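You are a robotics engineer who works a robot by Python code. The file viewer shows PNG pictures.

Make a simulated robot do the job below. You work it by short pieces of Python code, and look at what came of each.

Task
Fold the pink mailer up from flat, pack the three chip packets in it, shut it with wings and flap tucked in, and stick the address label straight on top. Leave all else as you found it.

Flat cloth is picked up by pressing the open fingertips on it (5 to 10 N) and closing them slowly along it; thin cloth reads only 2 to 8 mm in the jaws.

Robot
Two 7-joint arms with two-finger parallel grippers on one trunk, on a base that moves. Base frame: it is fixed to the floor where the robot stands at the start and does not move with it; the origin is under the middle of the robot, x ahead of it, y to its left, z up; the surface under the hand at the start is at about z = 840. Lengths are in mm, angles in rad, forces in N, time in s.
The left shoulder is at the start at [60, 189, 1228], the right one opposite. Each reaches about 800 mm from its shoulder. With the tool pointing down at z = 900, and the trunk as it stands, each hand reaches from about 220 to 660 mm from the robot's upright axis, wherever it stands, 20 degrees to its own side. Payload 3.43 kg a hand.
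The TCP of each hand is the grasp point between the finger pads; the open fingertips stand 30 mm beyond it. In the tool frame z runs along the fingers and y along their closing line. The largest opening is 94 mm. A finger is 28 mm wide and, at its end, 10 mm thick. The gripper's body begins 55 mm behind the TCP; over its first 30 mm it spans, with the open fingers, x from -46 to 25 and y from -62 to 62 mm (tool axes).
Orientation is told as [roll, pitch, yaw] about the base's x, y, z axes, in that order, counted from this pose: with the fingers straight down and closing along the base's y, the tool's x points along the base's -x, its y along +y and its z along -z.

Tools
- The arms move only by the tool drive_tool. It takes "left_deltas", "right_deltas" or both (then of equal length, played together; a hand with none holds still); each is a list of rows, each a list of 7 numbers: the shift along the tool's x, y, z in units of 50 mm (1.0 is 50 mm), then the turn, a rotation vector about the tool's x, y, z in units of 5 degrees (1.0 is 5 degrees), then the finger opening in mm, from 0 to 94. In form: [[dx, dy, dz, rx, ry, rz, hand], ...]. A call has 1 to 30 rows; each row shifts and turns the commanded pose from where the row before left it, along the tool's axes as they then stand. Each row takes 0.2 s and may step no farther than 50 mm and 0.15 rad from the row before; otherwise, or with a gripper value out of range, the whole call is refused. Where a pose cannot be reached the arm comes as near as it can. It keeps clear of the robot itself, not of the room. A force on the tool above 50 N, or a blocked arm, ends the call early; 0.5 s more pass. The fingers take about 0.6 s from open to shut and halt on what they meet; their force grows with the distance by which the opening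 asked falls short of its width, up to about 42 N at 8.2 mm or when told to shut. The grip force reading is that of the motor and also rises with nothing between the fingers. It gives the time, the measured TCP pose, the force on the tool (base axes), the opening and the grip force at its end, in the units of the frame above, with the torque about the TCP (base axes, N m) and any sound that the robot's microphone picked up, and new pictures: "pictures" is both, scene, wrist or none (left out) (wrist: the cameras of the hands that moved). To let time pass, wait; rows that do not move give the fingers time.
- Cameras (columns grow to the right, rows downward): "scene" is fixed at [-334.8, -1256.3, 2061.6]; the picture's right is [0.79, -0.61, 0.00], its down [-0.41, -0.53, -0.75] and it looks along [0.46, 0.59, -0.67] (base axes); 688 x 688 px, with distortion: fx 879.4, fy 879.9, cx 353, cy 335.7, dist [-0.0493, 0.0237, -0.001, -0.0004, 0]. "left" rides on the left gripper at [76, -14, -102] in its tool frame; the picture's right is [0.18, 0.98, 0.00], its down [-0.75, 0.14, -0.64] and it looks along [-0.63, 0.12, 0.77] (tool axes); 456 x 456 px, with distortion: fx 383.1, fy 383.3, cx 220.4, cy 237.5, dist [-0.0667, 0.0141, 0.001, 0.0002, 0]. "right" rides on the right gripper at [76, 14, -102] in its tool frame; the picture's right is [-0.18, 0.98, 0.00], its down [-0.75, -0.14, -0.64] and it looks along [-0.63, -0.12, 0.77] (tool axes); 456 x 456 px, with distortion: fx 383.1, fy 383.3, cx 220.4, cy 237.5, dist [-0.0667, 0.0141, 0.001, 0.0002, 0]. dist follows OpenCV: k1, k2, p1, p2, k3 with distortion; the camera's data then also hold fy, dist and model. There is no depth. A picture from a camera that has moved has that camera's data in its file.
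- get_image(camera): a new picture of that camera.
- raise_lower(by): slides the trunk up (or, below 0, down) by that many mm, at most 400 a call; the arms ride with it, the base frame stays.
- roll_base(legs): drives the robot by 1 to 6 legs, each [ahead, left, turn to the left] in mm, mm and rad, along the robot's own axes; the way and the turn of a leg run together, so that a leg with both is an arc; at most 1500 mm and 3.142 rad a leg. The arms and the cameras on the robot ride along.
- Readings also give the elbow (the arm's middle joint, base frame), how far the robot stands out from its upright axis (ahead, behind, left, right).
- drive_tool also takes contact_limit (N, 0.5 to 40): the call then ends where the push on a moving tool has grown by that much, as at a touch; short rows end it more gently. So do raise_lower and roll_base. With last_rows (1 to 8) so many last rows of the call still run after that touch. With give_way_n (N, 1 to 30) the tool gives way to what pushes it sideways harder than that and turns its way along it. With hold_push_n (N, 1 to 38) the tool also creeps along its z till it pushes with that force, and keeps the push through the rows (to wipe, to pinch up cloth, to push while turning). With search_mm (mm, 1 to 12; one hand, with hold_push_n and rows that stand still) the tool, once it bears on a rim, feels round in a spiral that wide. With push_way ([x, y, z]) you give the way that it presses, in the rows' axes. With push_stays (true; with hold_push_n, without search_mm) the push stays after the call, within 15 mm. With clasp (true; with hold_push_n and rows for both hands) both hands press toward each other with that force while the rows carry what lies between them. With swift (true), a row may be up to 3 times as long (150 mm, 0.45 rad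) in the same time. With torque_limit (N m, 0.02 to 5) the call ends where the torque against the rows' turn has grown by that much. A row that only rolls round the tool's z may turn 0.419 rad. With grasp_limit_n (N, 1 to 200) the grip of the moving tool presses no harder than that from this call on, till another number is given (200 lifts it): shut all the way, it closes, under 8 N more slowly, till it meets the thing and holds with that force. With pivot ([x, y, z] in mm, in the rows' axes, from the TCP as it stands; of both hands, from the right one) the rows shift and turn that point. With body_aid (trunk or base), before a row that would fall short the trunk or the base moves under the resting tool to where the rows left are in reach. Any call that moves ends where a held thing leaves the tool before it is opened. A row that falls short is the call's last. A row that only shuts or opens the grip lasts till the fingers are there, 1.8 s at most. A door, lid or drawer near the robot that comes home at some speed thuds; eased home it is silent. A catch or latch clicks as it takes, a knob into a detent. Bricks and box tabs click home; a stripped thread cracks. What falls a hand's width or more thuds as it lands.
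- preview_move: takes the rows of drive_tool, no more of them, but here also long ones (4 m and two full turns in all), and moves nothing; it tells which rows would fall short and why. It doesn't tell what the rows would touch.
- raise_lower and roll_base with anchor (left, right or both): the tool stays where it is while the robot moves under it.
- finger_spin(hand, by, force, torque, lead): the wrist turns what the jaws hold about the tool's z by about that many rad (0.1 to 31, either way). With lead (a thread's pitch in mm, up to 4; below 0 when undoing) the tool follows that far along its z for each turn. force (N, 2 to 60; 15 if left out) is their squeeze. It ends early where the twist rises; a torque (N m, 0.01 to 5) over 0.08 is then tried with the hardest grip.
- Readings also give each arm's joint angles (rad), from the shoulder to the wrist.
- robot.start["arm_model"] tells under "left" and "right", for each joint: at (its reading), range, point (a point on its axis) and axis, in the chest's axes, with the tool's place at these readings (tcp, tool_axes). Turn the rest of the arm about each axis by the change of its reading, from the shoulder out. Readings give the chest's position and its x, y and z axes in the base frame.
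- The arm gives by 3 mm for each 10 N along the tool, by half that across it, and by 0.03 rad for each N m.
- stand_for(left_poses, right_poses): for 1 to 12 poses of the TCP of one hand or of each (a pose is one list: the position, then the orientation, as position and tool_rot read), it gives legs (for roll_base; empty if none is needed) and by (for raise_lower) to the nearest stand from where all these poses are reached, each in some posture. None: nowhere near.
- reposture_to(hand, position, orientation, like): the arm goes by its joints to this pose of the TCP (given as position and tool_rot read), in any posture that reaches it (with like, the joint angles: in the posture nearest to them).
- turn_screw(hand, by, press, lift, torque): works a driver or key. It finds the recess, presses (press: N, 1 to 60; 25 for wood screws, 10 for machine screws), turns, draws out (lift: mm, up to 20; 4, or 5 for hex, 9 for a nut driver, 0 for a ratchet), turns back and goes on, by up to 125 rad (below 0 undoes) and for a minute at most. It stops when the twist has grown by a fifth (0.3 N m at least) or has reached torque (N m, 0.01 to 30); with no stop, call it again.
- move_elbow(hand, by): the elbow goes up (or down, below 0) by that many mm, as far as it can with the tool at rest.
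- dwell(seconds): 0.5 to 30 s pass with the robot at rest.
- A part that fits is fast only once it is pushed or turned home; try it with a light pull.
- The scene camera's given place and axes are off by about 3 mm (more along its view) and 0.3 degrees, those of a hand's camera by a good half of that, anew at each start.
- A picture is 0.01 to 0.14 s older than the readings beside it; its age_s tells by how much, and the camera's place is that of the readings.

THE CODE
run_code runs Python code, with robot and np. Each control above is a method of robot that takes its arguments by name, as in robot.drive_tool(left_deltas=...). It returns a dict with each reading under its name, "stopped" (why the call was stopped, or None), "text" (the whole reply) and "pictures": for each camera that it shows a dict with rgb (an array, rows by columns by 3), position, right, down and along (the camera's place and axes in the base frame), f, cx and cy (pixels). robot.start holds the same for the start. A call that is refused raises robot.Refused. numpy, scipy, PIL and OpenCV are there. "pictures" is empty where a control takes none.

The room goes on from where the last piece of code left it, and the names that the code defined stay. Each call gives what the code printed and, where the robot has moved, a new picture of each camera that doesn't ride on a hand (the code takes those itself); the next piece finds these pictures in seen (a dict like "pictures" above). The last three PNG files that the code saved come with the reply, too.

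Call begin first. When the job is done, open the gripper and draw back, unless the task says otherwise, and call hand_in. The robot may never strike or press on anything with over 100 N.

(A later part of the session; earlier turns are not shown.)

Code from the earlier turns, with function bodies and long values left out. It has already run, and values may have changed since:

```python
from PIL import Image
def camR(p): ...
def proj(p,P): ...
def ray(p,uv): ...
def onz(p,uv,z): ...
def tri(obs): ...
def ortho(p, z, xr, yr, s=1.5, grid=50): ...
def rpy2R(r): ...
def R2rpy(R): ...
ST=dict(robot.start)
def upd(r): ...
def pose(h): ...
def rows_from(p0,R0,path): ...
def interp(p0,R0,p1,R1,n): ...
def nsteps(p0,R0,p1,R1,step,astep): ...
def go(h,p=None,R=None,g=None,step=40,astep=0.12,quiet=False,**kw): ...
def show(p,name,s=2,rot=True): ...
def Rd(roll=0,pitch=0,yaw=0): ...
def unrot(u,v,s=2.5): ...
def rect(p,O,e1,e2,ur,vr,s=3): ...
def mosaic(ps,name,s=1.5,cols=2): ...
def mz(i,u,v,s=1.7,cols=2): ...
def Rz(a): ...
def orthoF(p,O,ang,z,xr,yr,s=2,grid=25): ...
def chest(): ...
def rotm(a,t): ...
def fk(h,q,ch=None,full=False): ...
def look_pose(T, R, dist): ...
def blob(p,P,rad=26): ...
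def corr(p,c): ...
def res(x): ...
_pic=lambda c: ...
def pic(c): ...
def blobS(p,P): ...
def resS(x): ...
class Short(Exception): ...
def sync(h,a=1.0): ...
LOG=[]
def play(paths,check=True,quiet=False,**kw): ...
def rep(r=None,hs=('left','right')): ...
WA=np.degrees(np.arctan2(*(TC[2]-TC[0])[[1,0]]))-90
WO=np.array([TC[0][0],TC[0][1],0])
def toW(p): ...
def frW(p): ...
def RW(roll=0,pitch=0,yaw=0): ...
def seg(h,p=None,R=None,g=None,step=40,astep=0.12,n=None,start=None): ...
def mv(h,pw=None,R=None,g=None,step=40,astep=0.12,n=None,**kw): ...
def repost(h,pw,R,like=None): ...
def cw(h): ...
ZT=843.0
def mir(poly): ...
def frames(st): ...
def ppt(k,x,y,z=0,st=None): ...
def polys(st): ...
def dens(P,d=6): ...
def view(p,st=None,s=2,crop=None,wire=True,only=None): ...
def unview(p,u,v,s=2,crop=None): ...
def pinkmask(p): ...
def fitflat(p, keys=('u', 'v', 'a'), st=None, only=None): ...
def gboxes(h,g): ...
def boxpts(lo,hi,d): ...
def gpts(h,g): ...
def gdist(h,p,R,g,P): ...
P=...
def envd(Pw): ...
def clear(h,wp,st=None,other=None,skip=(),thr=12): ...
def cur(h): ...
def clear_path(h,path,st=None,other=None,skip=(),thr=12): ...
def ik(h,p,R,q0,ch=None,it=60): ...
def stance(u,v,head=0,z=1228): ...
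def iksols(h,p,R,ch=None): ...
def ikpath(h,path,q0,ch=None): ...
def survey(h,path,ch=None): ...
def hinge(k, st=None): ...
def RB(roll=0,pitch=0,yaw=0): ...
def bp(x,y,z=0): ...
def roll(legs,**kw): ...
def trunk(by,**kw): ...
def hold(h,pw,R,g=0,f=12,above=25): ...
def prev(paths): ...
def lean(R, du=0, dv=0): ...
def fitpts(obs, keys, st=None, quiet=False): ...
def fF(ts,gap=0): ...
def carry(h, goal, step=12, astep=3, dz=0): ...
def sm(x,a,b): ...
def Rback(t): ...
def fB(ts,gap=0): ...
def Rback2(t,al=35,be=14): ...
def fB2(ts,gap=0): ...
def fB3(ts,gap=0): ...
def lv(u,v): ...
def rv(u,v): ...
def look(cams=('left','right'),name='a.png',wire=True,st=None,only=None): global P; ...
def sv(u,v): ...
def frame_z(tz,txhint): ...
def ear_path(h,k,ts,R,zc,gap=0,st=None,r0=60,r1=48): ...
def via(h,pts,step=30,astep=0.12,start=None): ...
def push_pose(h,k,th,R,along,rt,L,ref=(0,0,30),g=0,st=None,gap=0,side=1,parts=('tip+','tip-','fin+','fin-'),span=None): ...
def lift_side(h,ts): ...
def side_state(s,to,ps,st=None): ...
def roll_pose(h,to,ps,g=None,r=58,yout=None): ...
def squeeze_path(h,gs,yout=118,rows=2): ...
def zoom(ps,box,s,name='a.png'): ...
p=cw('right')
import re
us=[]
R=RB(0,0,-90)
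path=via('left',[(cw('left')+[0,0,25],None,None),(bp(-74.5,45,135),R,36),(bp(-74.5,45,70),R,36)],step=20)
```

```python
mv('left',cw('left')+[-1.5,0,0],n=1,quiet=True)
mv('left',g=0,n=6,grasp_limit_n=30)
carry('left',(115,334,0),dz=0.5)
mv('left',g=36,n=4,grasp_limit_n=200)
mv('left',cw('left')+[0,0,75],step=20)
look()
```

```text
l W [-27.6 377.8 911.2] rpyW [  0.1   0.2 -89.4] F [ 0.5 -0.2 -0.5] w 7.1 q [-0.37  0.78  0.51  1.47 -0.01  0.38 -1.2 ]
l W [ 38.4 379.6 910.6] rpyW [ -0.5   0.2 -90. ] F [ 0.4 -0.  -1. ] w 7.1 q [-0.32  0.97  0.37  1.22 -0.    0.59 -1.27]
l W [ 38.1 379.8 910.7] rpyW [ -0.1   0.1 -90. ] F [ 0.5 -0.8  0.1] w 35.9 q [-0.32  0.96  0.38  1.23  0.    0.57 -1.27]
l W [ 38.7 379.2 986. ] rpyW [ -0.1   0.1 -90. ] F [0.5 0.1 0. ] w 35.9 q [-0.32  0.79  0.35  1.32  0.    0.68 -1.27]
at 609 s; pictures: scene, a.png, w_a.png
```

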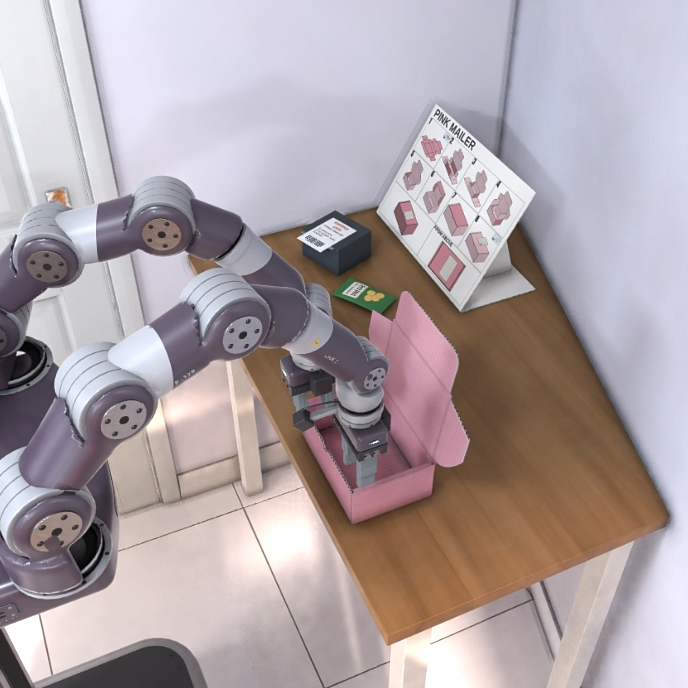

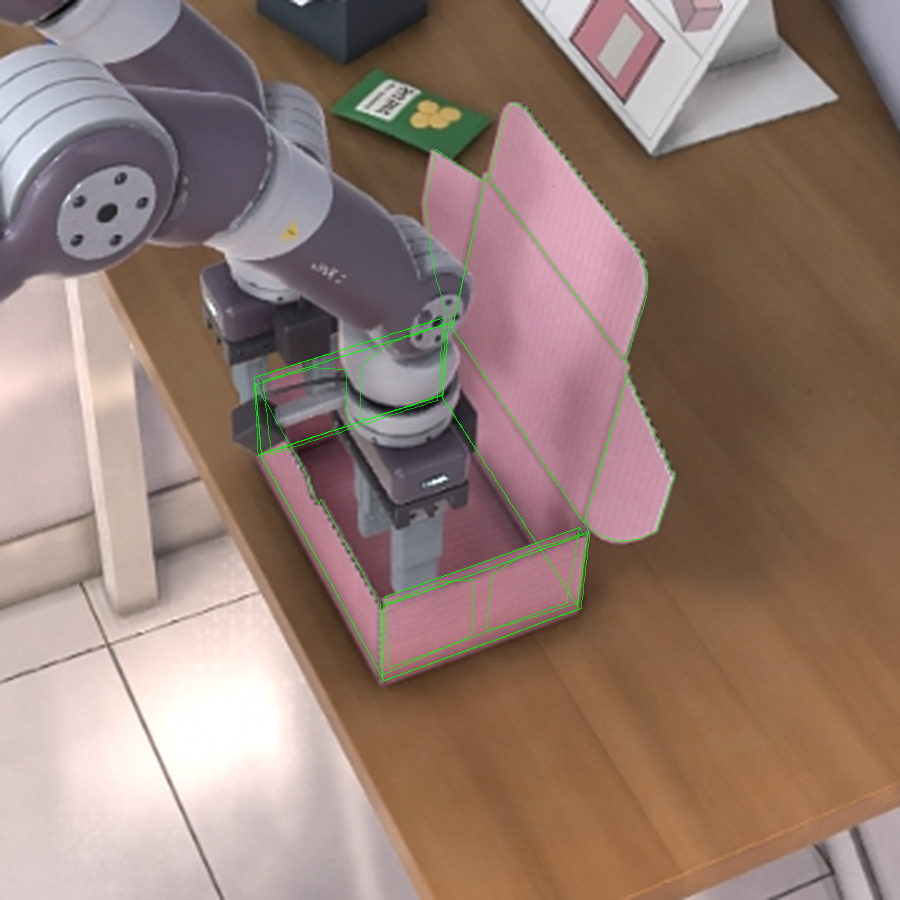

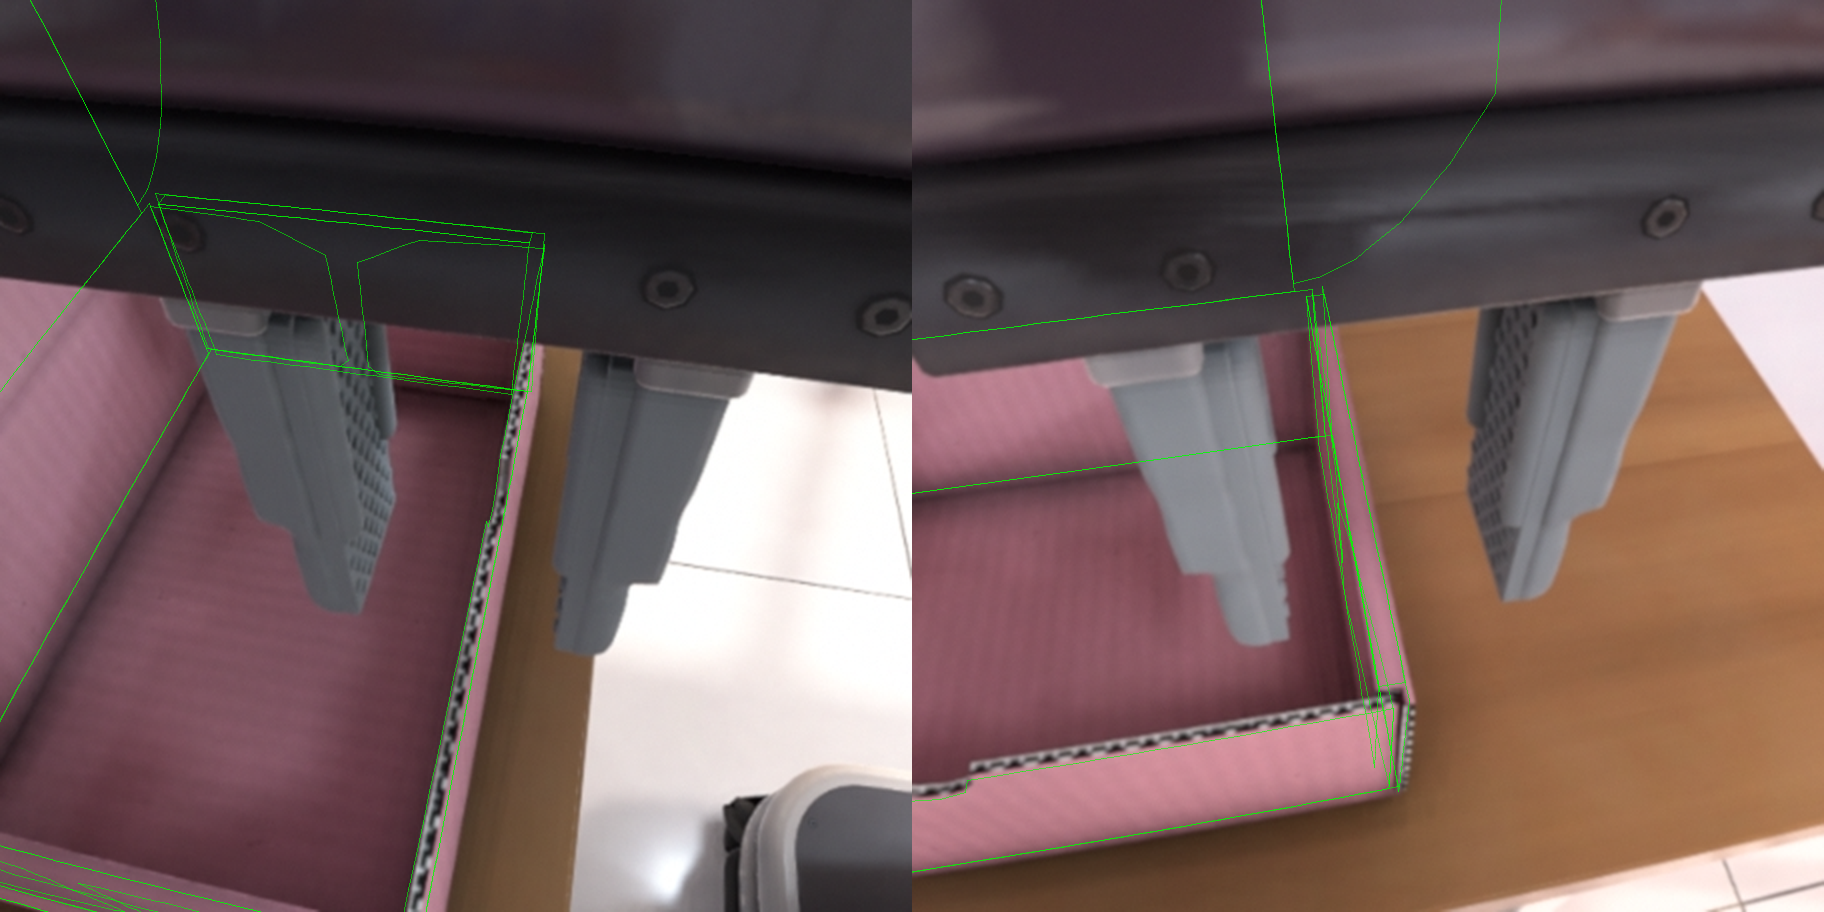

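```python
roll([[60,0,0]])
pl=via('left',[(bp(0,109.5,135),RB(),0)],step=25); pr=via('right',[(bp(0,-109.5,135),RB(),0)],step=25)
print(clear_path('left',pl,other=pr),clear_path('right',pr,other=pl))
play({'left':pl,'right':pr})
for h,s in (('right',-1),('left',1)):
    mv(h,bp(0,s*109.5,121),quiet=True)
    r=mv(h,bp(0,s*109.5,108),step=2,contact_limit=3); 
    z0=toW(pose(h)[0])[2]-30-ZT
    r=mv(h,n=6,hold_push_n=16); print(h,'touch',z0,'pressed',toW(pose(h)[0])[2]-30-ZT)
    mv(h,bp(0,s*109.5,150),step=20)
look()
```

```text
robot W [-409.43  331.83] head 0.7 None
{} {}
l W [116.8 444.  978. ] rpyW [-0.1  0.2 -0. ] F [ 0.6  0.6 -0.5] w 0.0 q [-0.18  0.81  0.36  1.29  0.    0.68  0.16]
r W [114.7 223.8 978.1] rpyW [-0.2  0.1 -0.2] F [-0.1  0.1  0. ] w 0.0 q [-0.16  0.79  0.36  1.33 -0.01  0.66  0.18]
r W [115.5 224.8 953.8] rpyW [-0.2  0.1 -0.2] F [ 0.9 -0.4  1. ] w 0.0 q [-0.16  0.85  0.37  1.3  -0.01  0.63  0.18]
  > heard: click, click
  > stopped in row 7 (right hand): the force on the tool changed by as much as was asked; the commanded pose now lies on the row's line, as far along as the tool got
r W [115.4 224.9 954.6] rpyW [-0.1 -0.1 -0.1] F [-2.1  0.8 14.5] w 0.0 q [-0.16  0.86  0.36  1.29 -0.    0.63  0.18]
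right touch 80.79999999999995 pressed 81.60000000000002
r W [116.8 223.2 985.5] rpyW [-0.2  0.1 -0.2] F [0.1 0.6 0.7] w 0.0 q [-0.16  0.78  0.35  1.33 -0.01  0.68  0.18]
l W [115.2 444.3 955.3] rpyW [-0.2  0.1 -0.2] F [0.2 0.7 0.4] w 0.0 q [-0.18  0.85  0.37  1.27  0.    0.64  0.16]
  > stopped in row 7 (left hand): the force on the tool changed by as much as was asked; the commanded pose now lies on the row's line, as far along as the tool got
l W [115.  442.9 954.9] rpyW [-0.3 -0.1 -0.2] F [-4.4 -0.2 15.7] w 0.0 q [-0.18  0.87  0.37  1.26  0.01  0.65  0.16]
  > heard: click, click, click, click
left touch 82.29999999999995 pressed 81.89999999999998
l W [114.1 443.8 985.5] rpyW [-0.2  0.1 -0.2] F [-0.3  0.4  0.1] w 0.0 q [-0.18  0.79  0.36  1.31  0.    0.69  0.16]
at 624 s; pictures: scene, a.png, w_a.png
```

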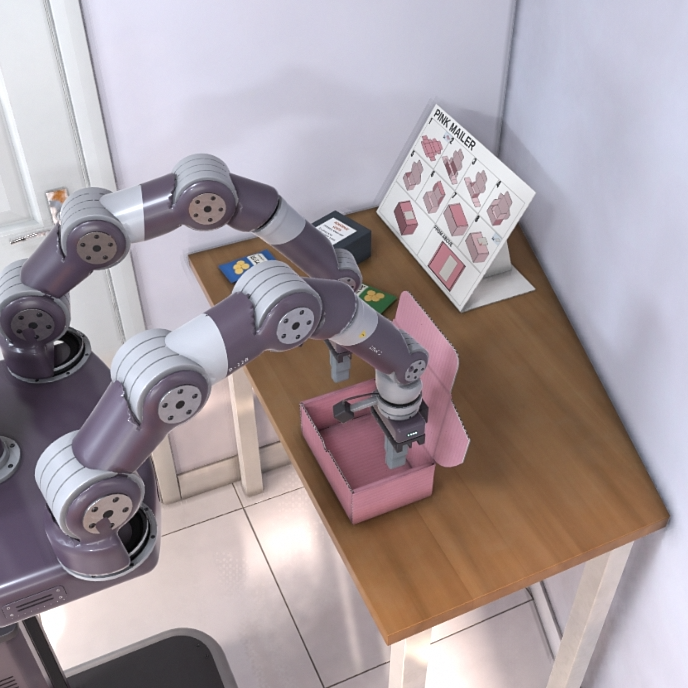

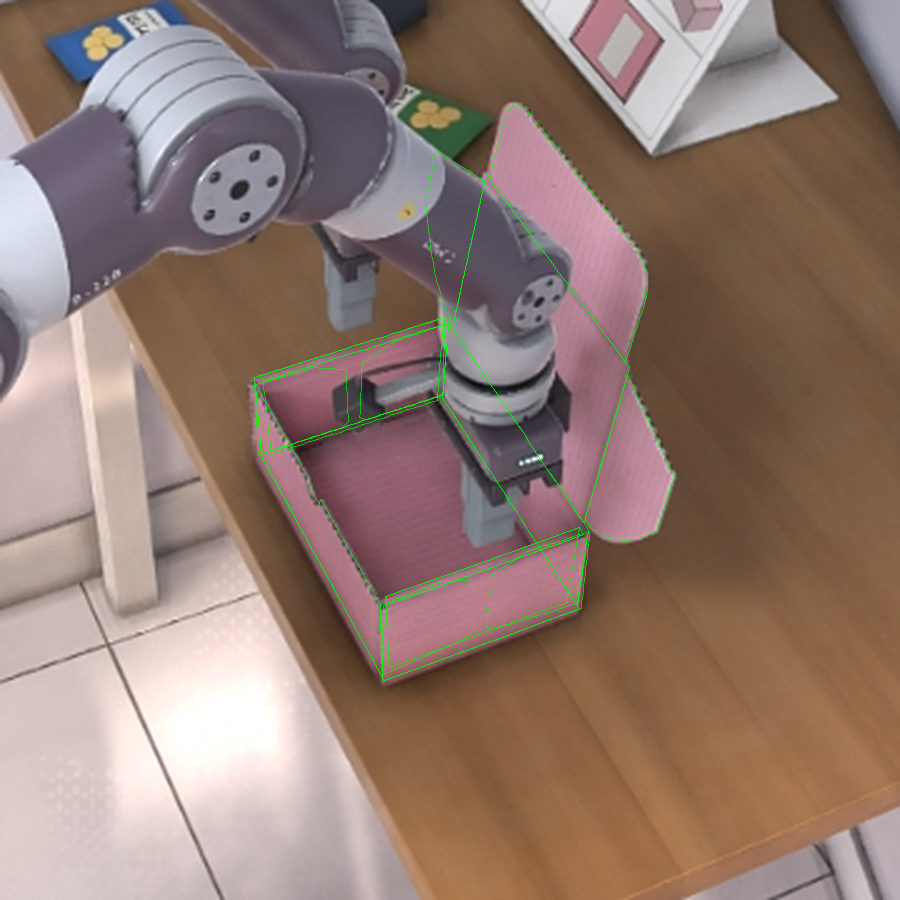

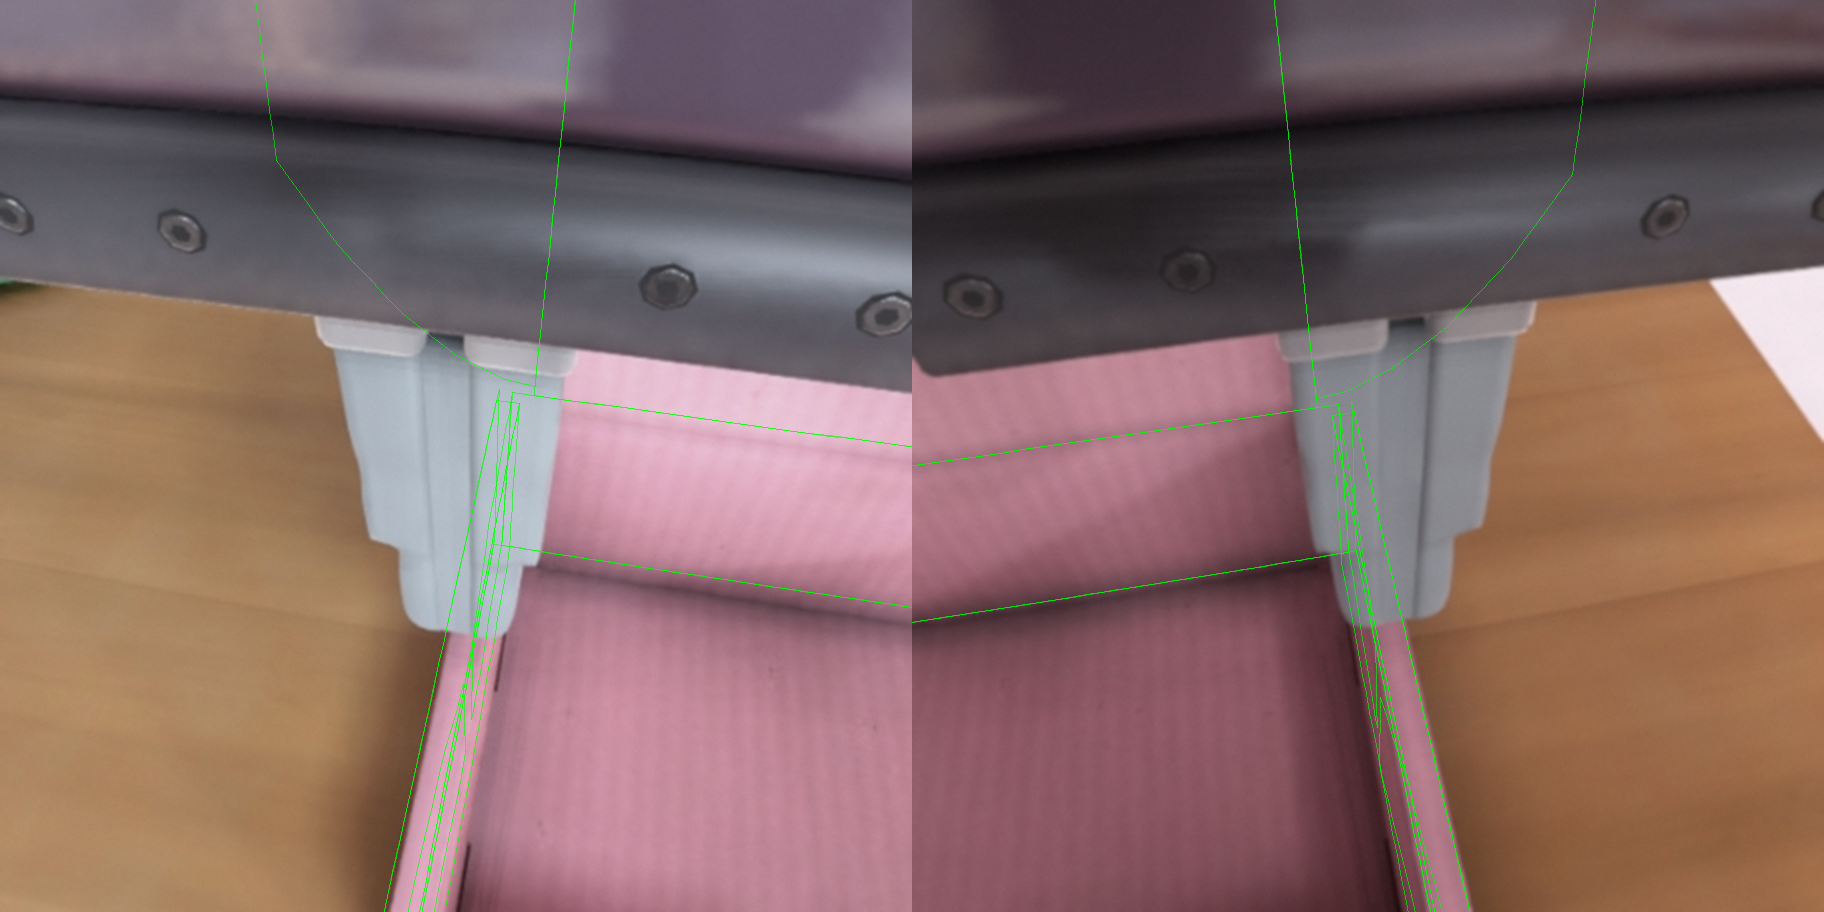

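```python
pr=via('right',[(bp(-20,-230,190),RB(),80)],step=30)
pl=via('left',[(bp(0,109,150),RB(0,0,-45),80),(bp(0,30,150),RB(0,0,-90),80),(bp(0,-25,95),RB(0,-5,-90),80)],step=30)
print(clear_path('left',pl,other=pr),clear_path('right',pr,other=pl))
play({'left':pl,'right':pr})
A1=pic('left'); view(A1,None,2,None,False).save('z1.png')
S=pic('scene'); zoom([S],(290,370,410,450),9,'z2.png')
```

```text
{} {}
l W [116.2 307.8 933.8] rpyW [ -0.   -4.9 -89.8] F [ 0.1 -0.7  0.2] w 80.4 q [-0.41  1.02  0.31  1.08  0.12  0.7  -1.26]
r W [  95.7  103.8 1027.6] rpyW [-0.1  0.2 -0.2] F [ 0.5  0.6 -0.3] w 79.9 q [ 0.1   0.61  0.37  1.47 -0.    0.69 -0.08]
at 628 s; pictures: scene, z1.png, z2.png
```

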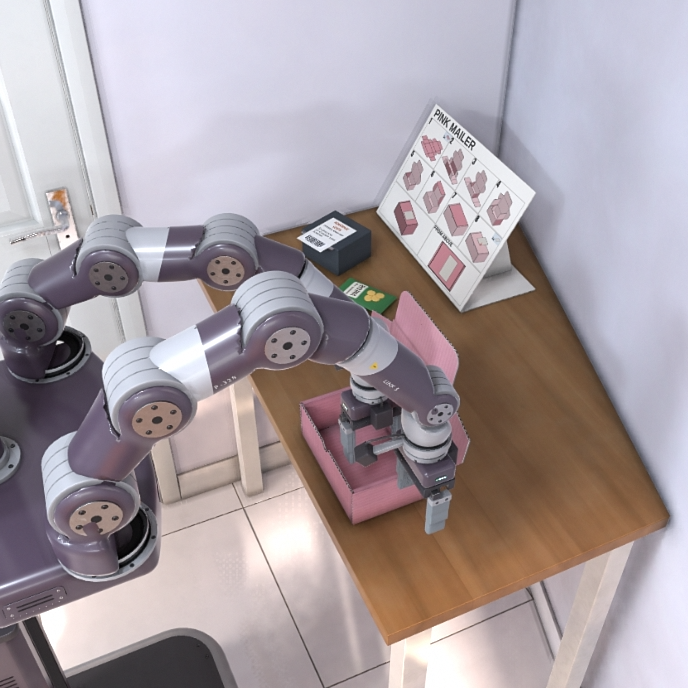

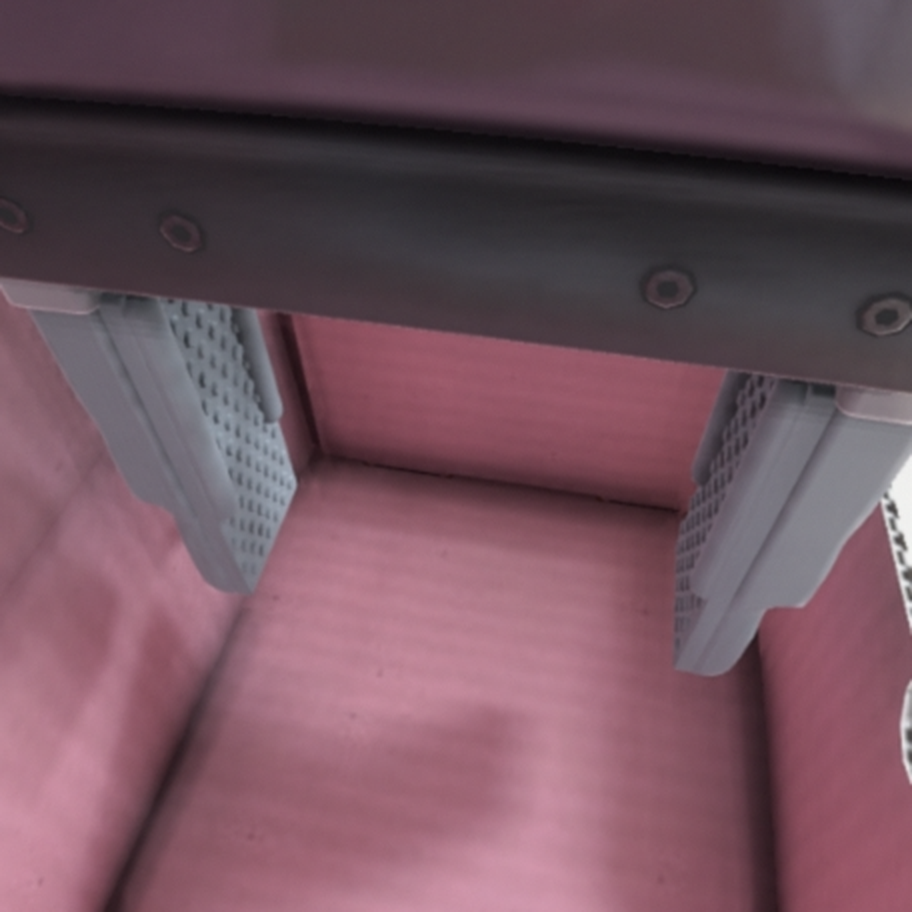

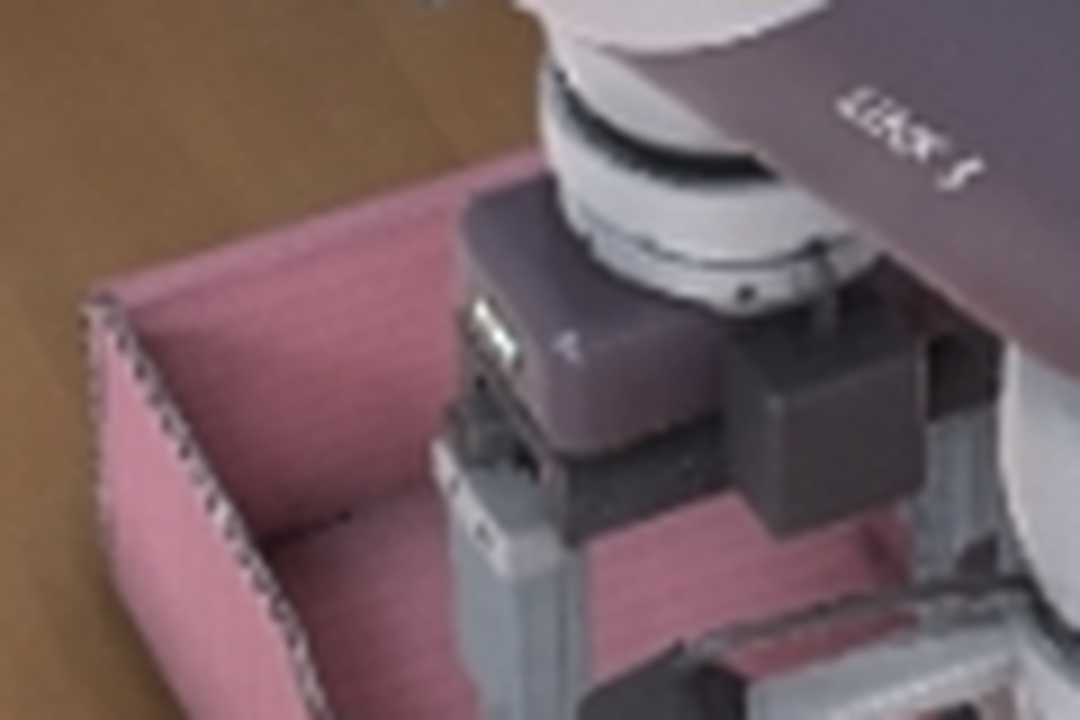

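```python
pl=via('left',[(bp(-10,0,150),RB(0,0,-90),80),(bp(-20,20,150),RB(0,0,0),80),(bp(-10,40,150),RB(0,0,90),80),(bp(0,40,95),RB(0,0,90),80)],step=30,astep=0.14)
print(clear_path('left',pl,other=cur('right')))
play({'left':pl})
A2=pic('left'); view(A2,None,2,None,False).save('z1.png')
zoom([A1,A2],(140,190,370,290),4,'z2.png')
```

```text
{}
l W [114.5 374.8 933.2] rpyW [ 0.3 -0.1 90.1] F [-0.5 -0.2  0.1] w 80.4 q [-0.32  0.95  0.36  1.15 -0.    0.68  1.88]
at 634 s; pictures: scene, z1.png, z2.png
```

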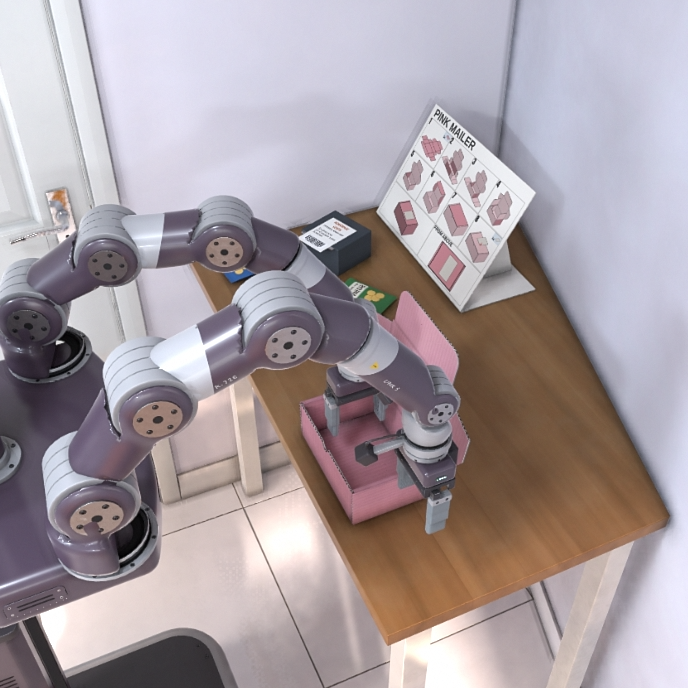

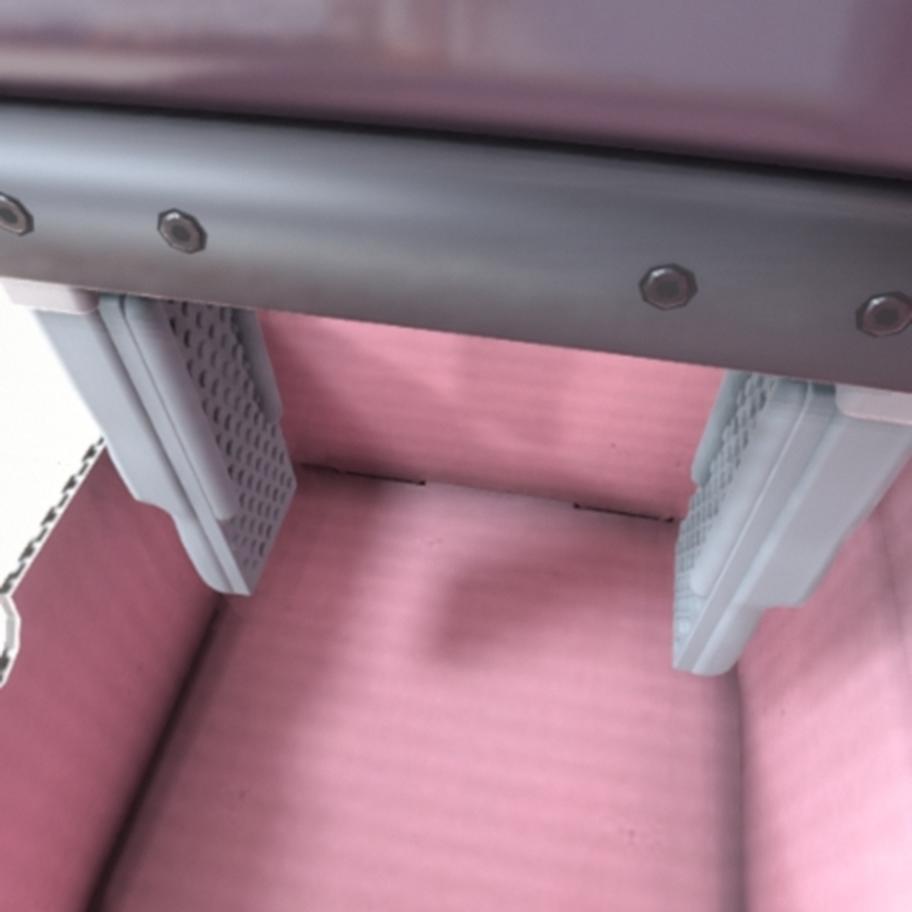

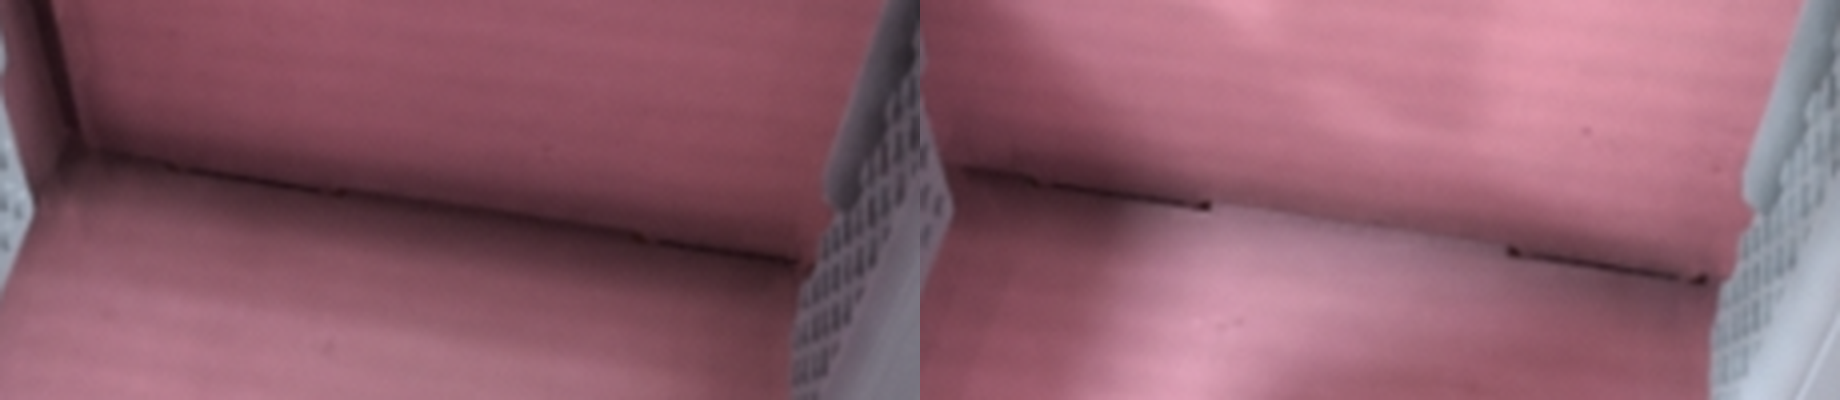

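```python
pl=via('left',[(bp(-10,40,150),RB(0,0,90),80),(bp(-20,80,150),RB(0,0,0),0)],step=30,astep=0.14)
play({'left':pl},quiet=True)
for h,s in (('left',1),('right',-1)):
    for x in (-38,25):
        pa=via(h,[(bp(x,s*109.5,140),RB(),0),(bp(x,s*109.5,120),RB(),0)],step=25)
        c=clear_path(h,pa,other=cur('right' if h=='left' else 'left')); print(c)
        play({h:pa},quiet=True)
        r=mv(h,bp(x,s*109.5,108),step=2,contact_limit=3,quiet=True); print([l for l in r['text'].split('\n') if 'heard' in l])
        r=mv(h,n=5,hold_push_n=12); print(h,x,'pressed',toW(pose(h)[0])[2]-30-ZT)
        mv(h,bp(x,s*109.5,140),step=20,quiet=True); print([l for l in LOG[-1].split('\n') if 'heard' in l])
```

```text
{'eFL': (12.0, 2, 'tip-'), 'oL': (8.0, 2, 'tip+'), 'sL': (7.9, 2, 'tip-'), 'iL': (7.9, 2, 'tip-')}
[]
l W [ 77.4 443.3 954.2] rpyW [-0.1  0.  -0.4] F [-4.1 -0.5 11.6] w 0.2 q [-0.19  0.73  0.48  1.39  0.    0.54  0.17]
left -38 pressed 81.20000000000005
[]
{'eBL': (11.9, 3, 'tip-'), 'oL': (8.0, 3, 'tip+'), 'sL': (7.9, 3, 'tip-'), 'iL': (7.9, 3, 'tip-')}
[]
l W [140.2 443.9 953.5] rpyW [-0.1  0.1  0.2] F [-0.5  0.6 12.5] w 0.2 q [-0.17  0.93  0.35  1.13  0.    0.73  0.16]
left 25 pressed 80.5
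[]
{'eFR': (12.0, 6, 'tip+'), 'oR': (8.0, 6, 'tip-'), 'sR': (7.9, 6, 'tip+'), 'iR': (7.9, 6, 'tip+')}
[]
r W [ 76.7 224.9 954.9] rpyW [ 0.   0.2 -0.2] F [-3.1  0.7 12.4] w 0.0 q [-0.17  0.73  0.45  1.44  0.    0.52  0.19]
right -38 pressed 81.89999999999998
[]
{'eBR': (11.9, 3, 'tip+'), 'oR': (8.0, 3, 'tip-'), 'sR': (7.9, 3, 'tip+'), 'iR': (7.9, 3, 'tip+')}
[]
r W [139.3 224.1 953.9] rpyW [ 0.2 -0.1 -0.1] F [-2.   0.9 12.1] w 0.0 q [-0.15  0.93  0.33  1.18  0.01  0.7   0.16]
right 25 pressed 80.89999999999998
[]
at 658 s; pictures: scene
```

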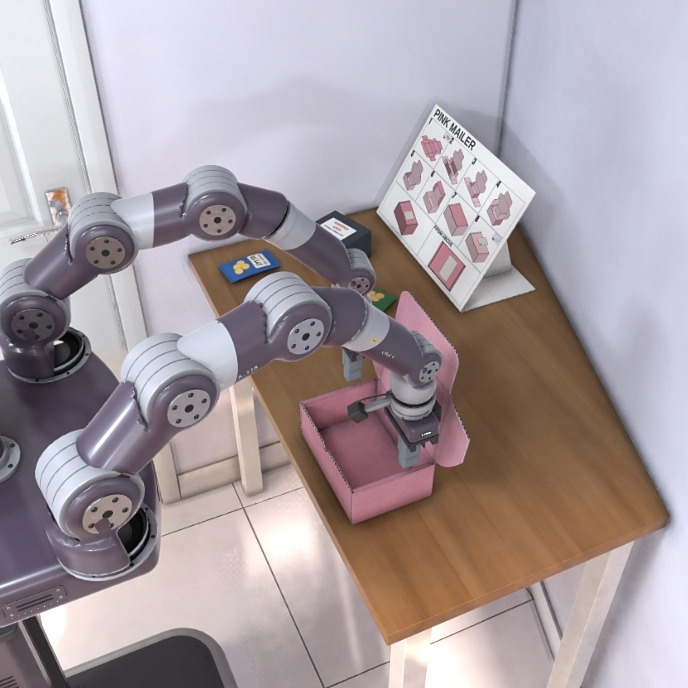

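```python
pr=via('right',[(cw('right')+[-30,0,30],None,None),([-120,140,1010],RW(),40)],step=35)
pl=via('left',[(cw('left')+[-30,0,30],None,None),([70,520,1010],RW(),94)],step=35)
print(clear_path('left',pl,other=pr),clear_path('right',pr,other=pl))
play({'left':pl,'right':pr})
roll([[0,280,np.radians(-0.7)]])
mv('left',[130,795,1000],RW(0,-10,0))
K1=pic('left'); S=pic('scene')
view(K1,None,2,None,False).save('z1.png')
orthoF(K1,WO,WA,850,(0,420),(660,1060),2).save('z2.png')
```

```text
{} {}
l W [  71.5  520.  1008.7] rpyW [0.  0.1 0.2] F [ 0.6 -0.4  0.2] w 94.2 q [-0.02  0.56  0.48  1.5  -0.    0.6   0.01]
r W [-119.7  140.  1007.3] rpyW [-0.1 -0.2  0.5] F [ 0.7  0.3 -0.8] w 39.9 q [ 0.02  0.08  0.72  2.2  -0.01  0.14 -0.  ]
robot W [-412.    613.01] head 0.2 None
l W [ 127.5  797.9 1000.3] rpyW [-0.2 -9.9  0.1] F [0.5 1.  0.2] w 94.2 q [-0.01  0.65  0.47  1.38  0.01  0.47 -0.  ]
at 664 s; pictures: scene, z1.png, z2.png
```

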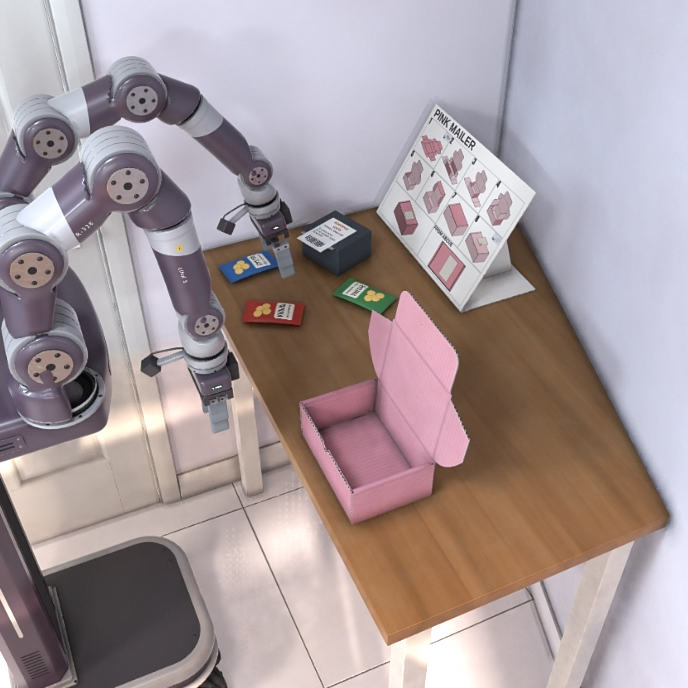

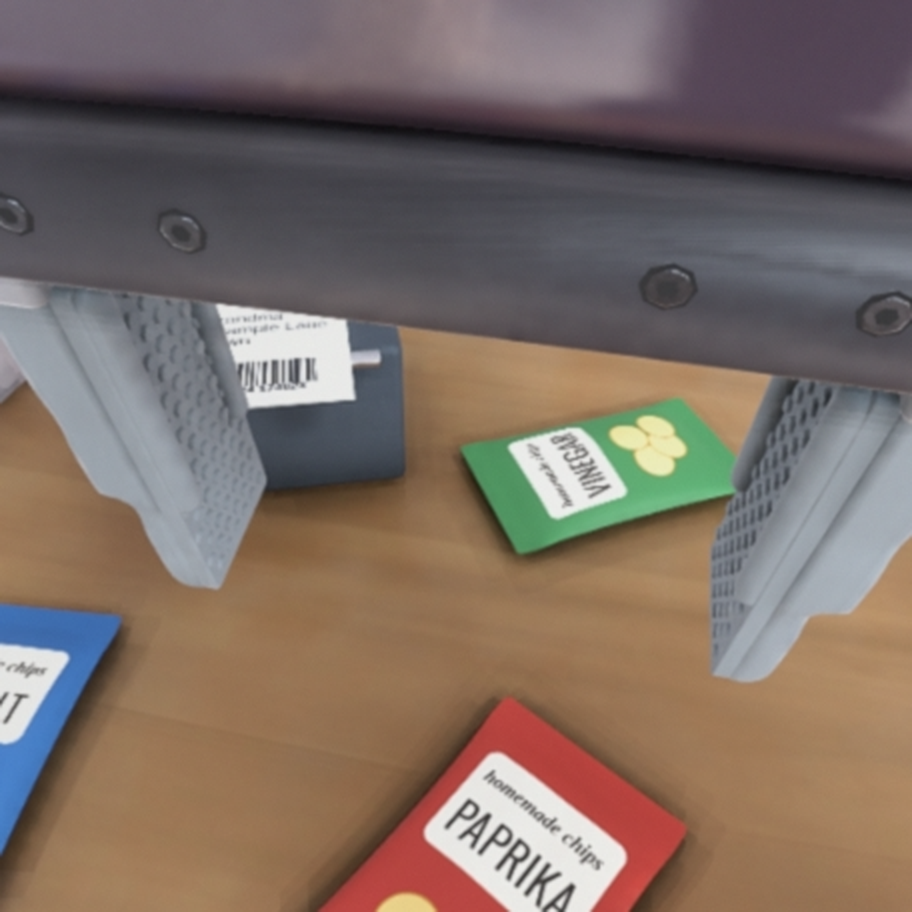

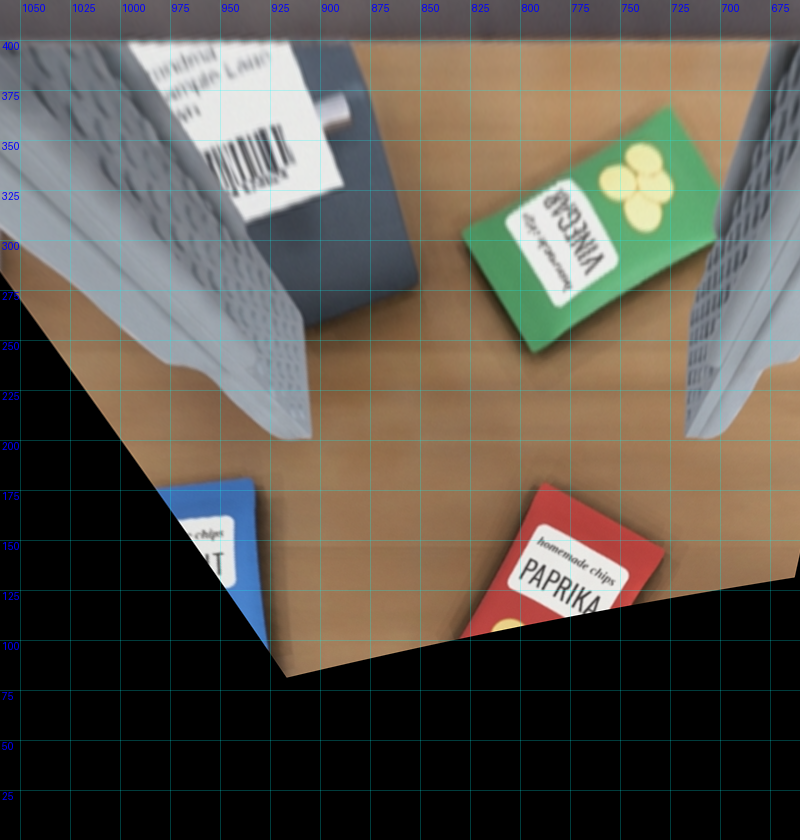

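```python
mv('left',[75,803,990],RW(0,0,-28))
K2=pic('left')
view(K2,None,2,None,False).save('z1.png')
ims=[orthoF(p,WO,WA,853,(20,200),(700,880),4) for p in (K1,K2)]
M=Image.new('RGB',(1440,720)); [M.paste(im,(720*i,0)) for i,im in enumerate(ims)]; M.save('z2.png')
```

```text
l W [ 75.5 805.1 992.2] rpyW [ -0.   -0.1 -28. ] F [0.5 0.2 0.7] w 94.2 q [ 0.    0.61  0.49  1.46  0.    0.58 -0.5 ]
at 666 s; pictures: scene, z1.png, z2.png
```

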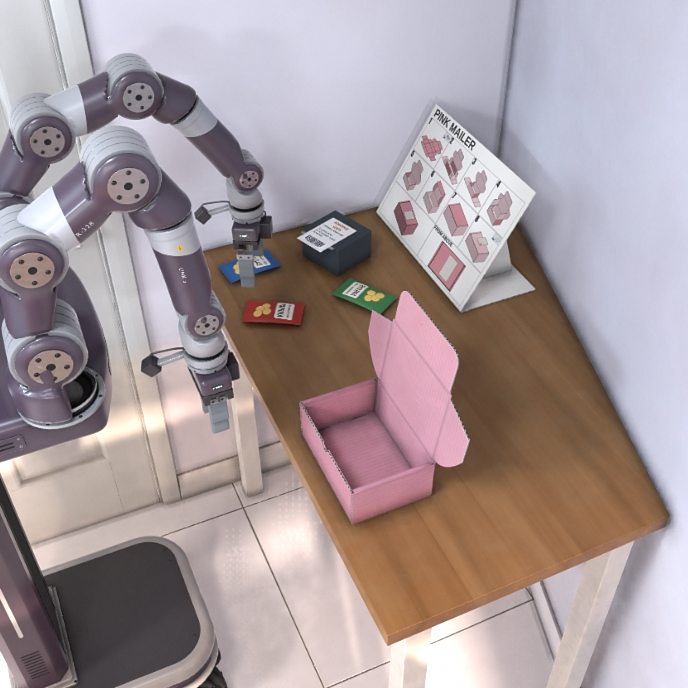

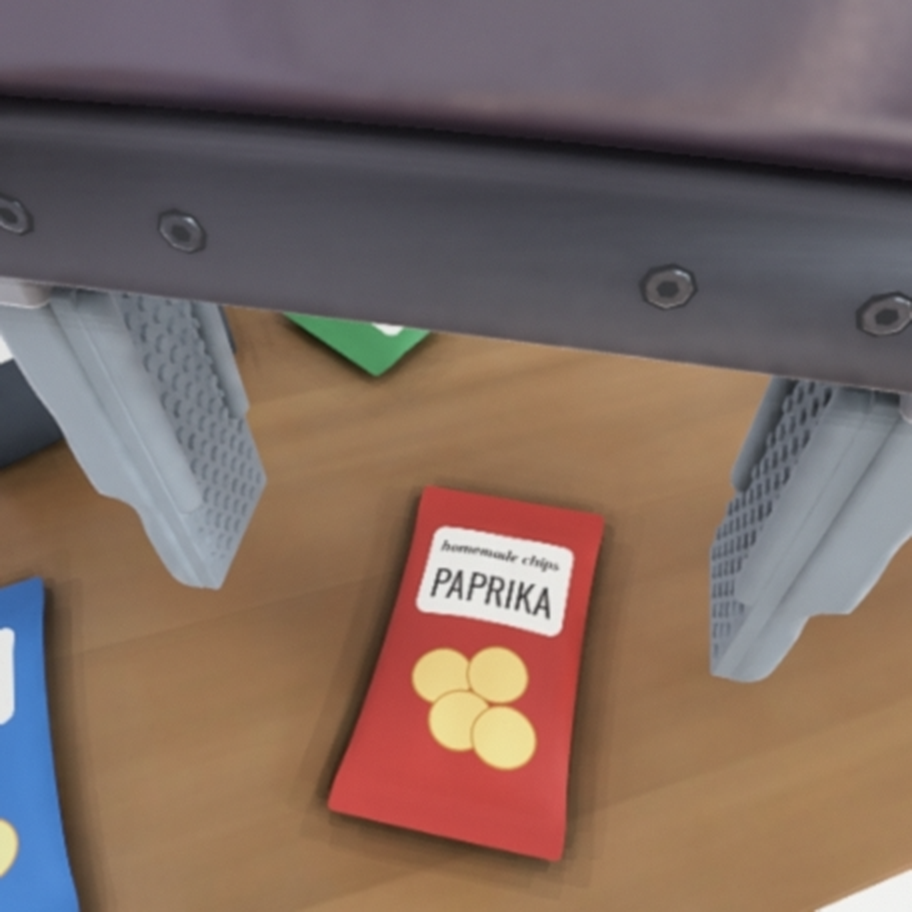

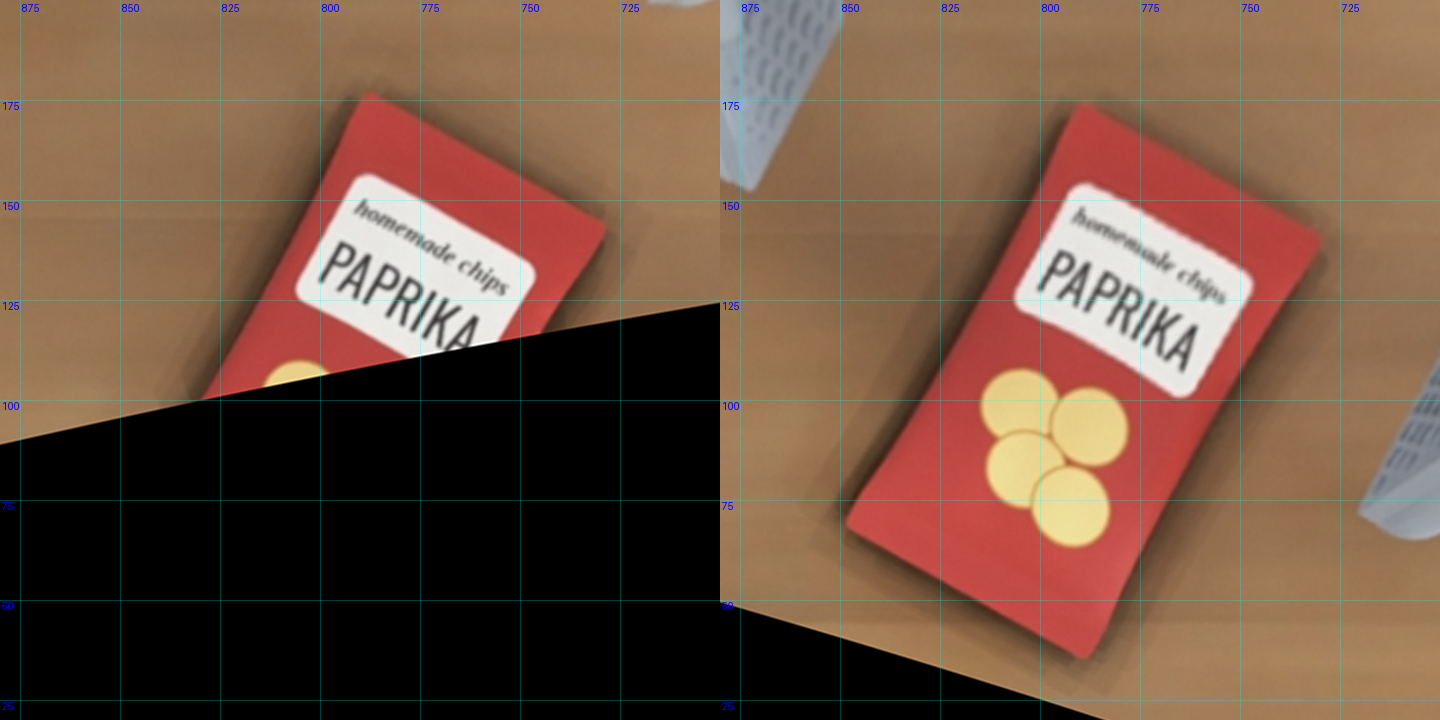

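```python
def grab(c,yaw,f=7,pitch=0):
    R=RW(0,pitch,yaw) 
    mv('left',[c[0],c[1],935],R,90,quiet=True)
    mv('left',[c[0],c[1],895],R,90,step=15,quiet=True)
    r=mv('left',[c[0],c[1],874.5],R,90,step=5,contact_limit=3)
    if r['stopped']: return r
    r=mv('left',g=0,n=8,grasp_limit_n=f); print('grip',ST['left_grip_force']); return r
grab((105,789),-29.5)
view(pic('left'),None,2,None,False).save('z1.png')
```

```text
l W [105.  789.4 873. ] rpyW [  0.2   0.  -29.6] F [-0.5 -0.1 -0.3] w 89.9 q [-0.03  1.    0.47  1.17 -0.01  0.5  -0.48]
l W [105.5 789.5 874.5] rpyW [  0.2   0.  -29.6] F [ 0.1 -0.1  0.1] w 70.2 q [-0.03  0.99  0.47  1.17 -0.01  0.5  -0.48]
grip 6.5
at 672 s; pictures: scene, z1.png
```

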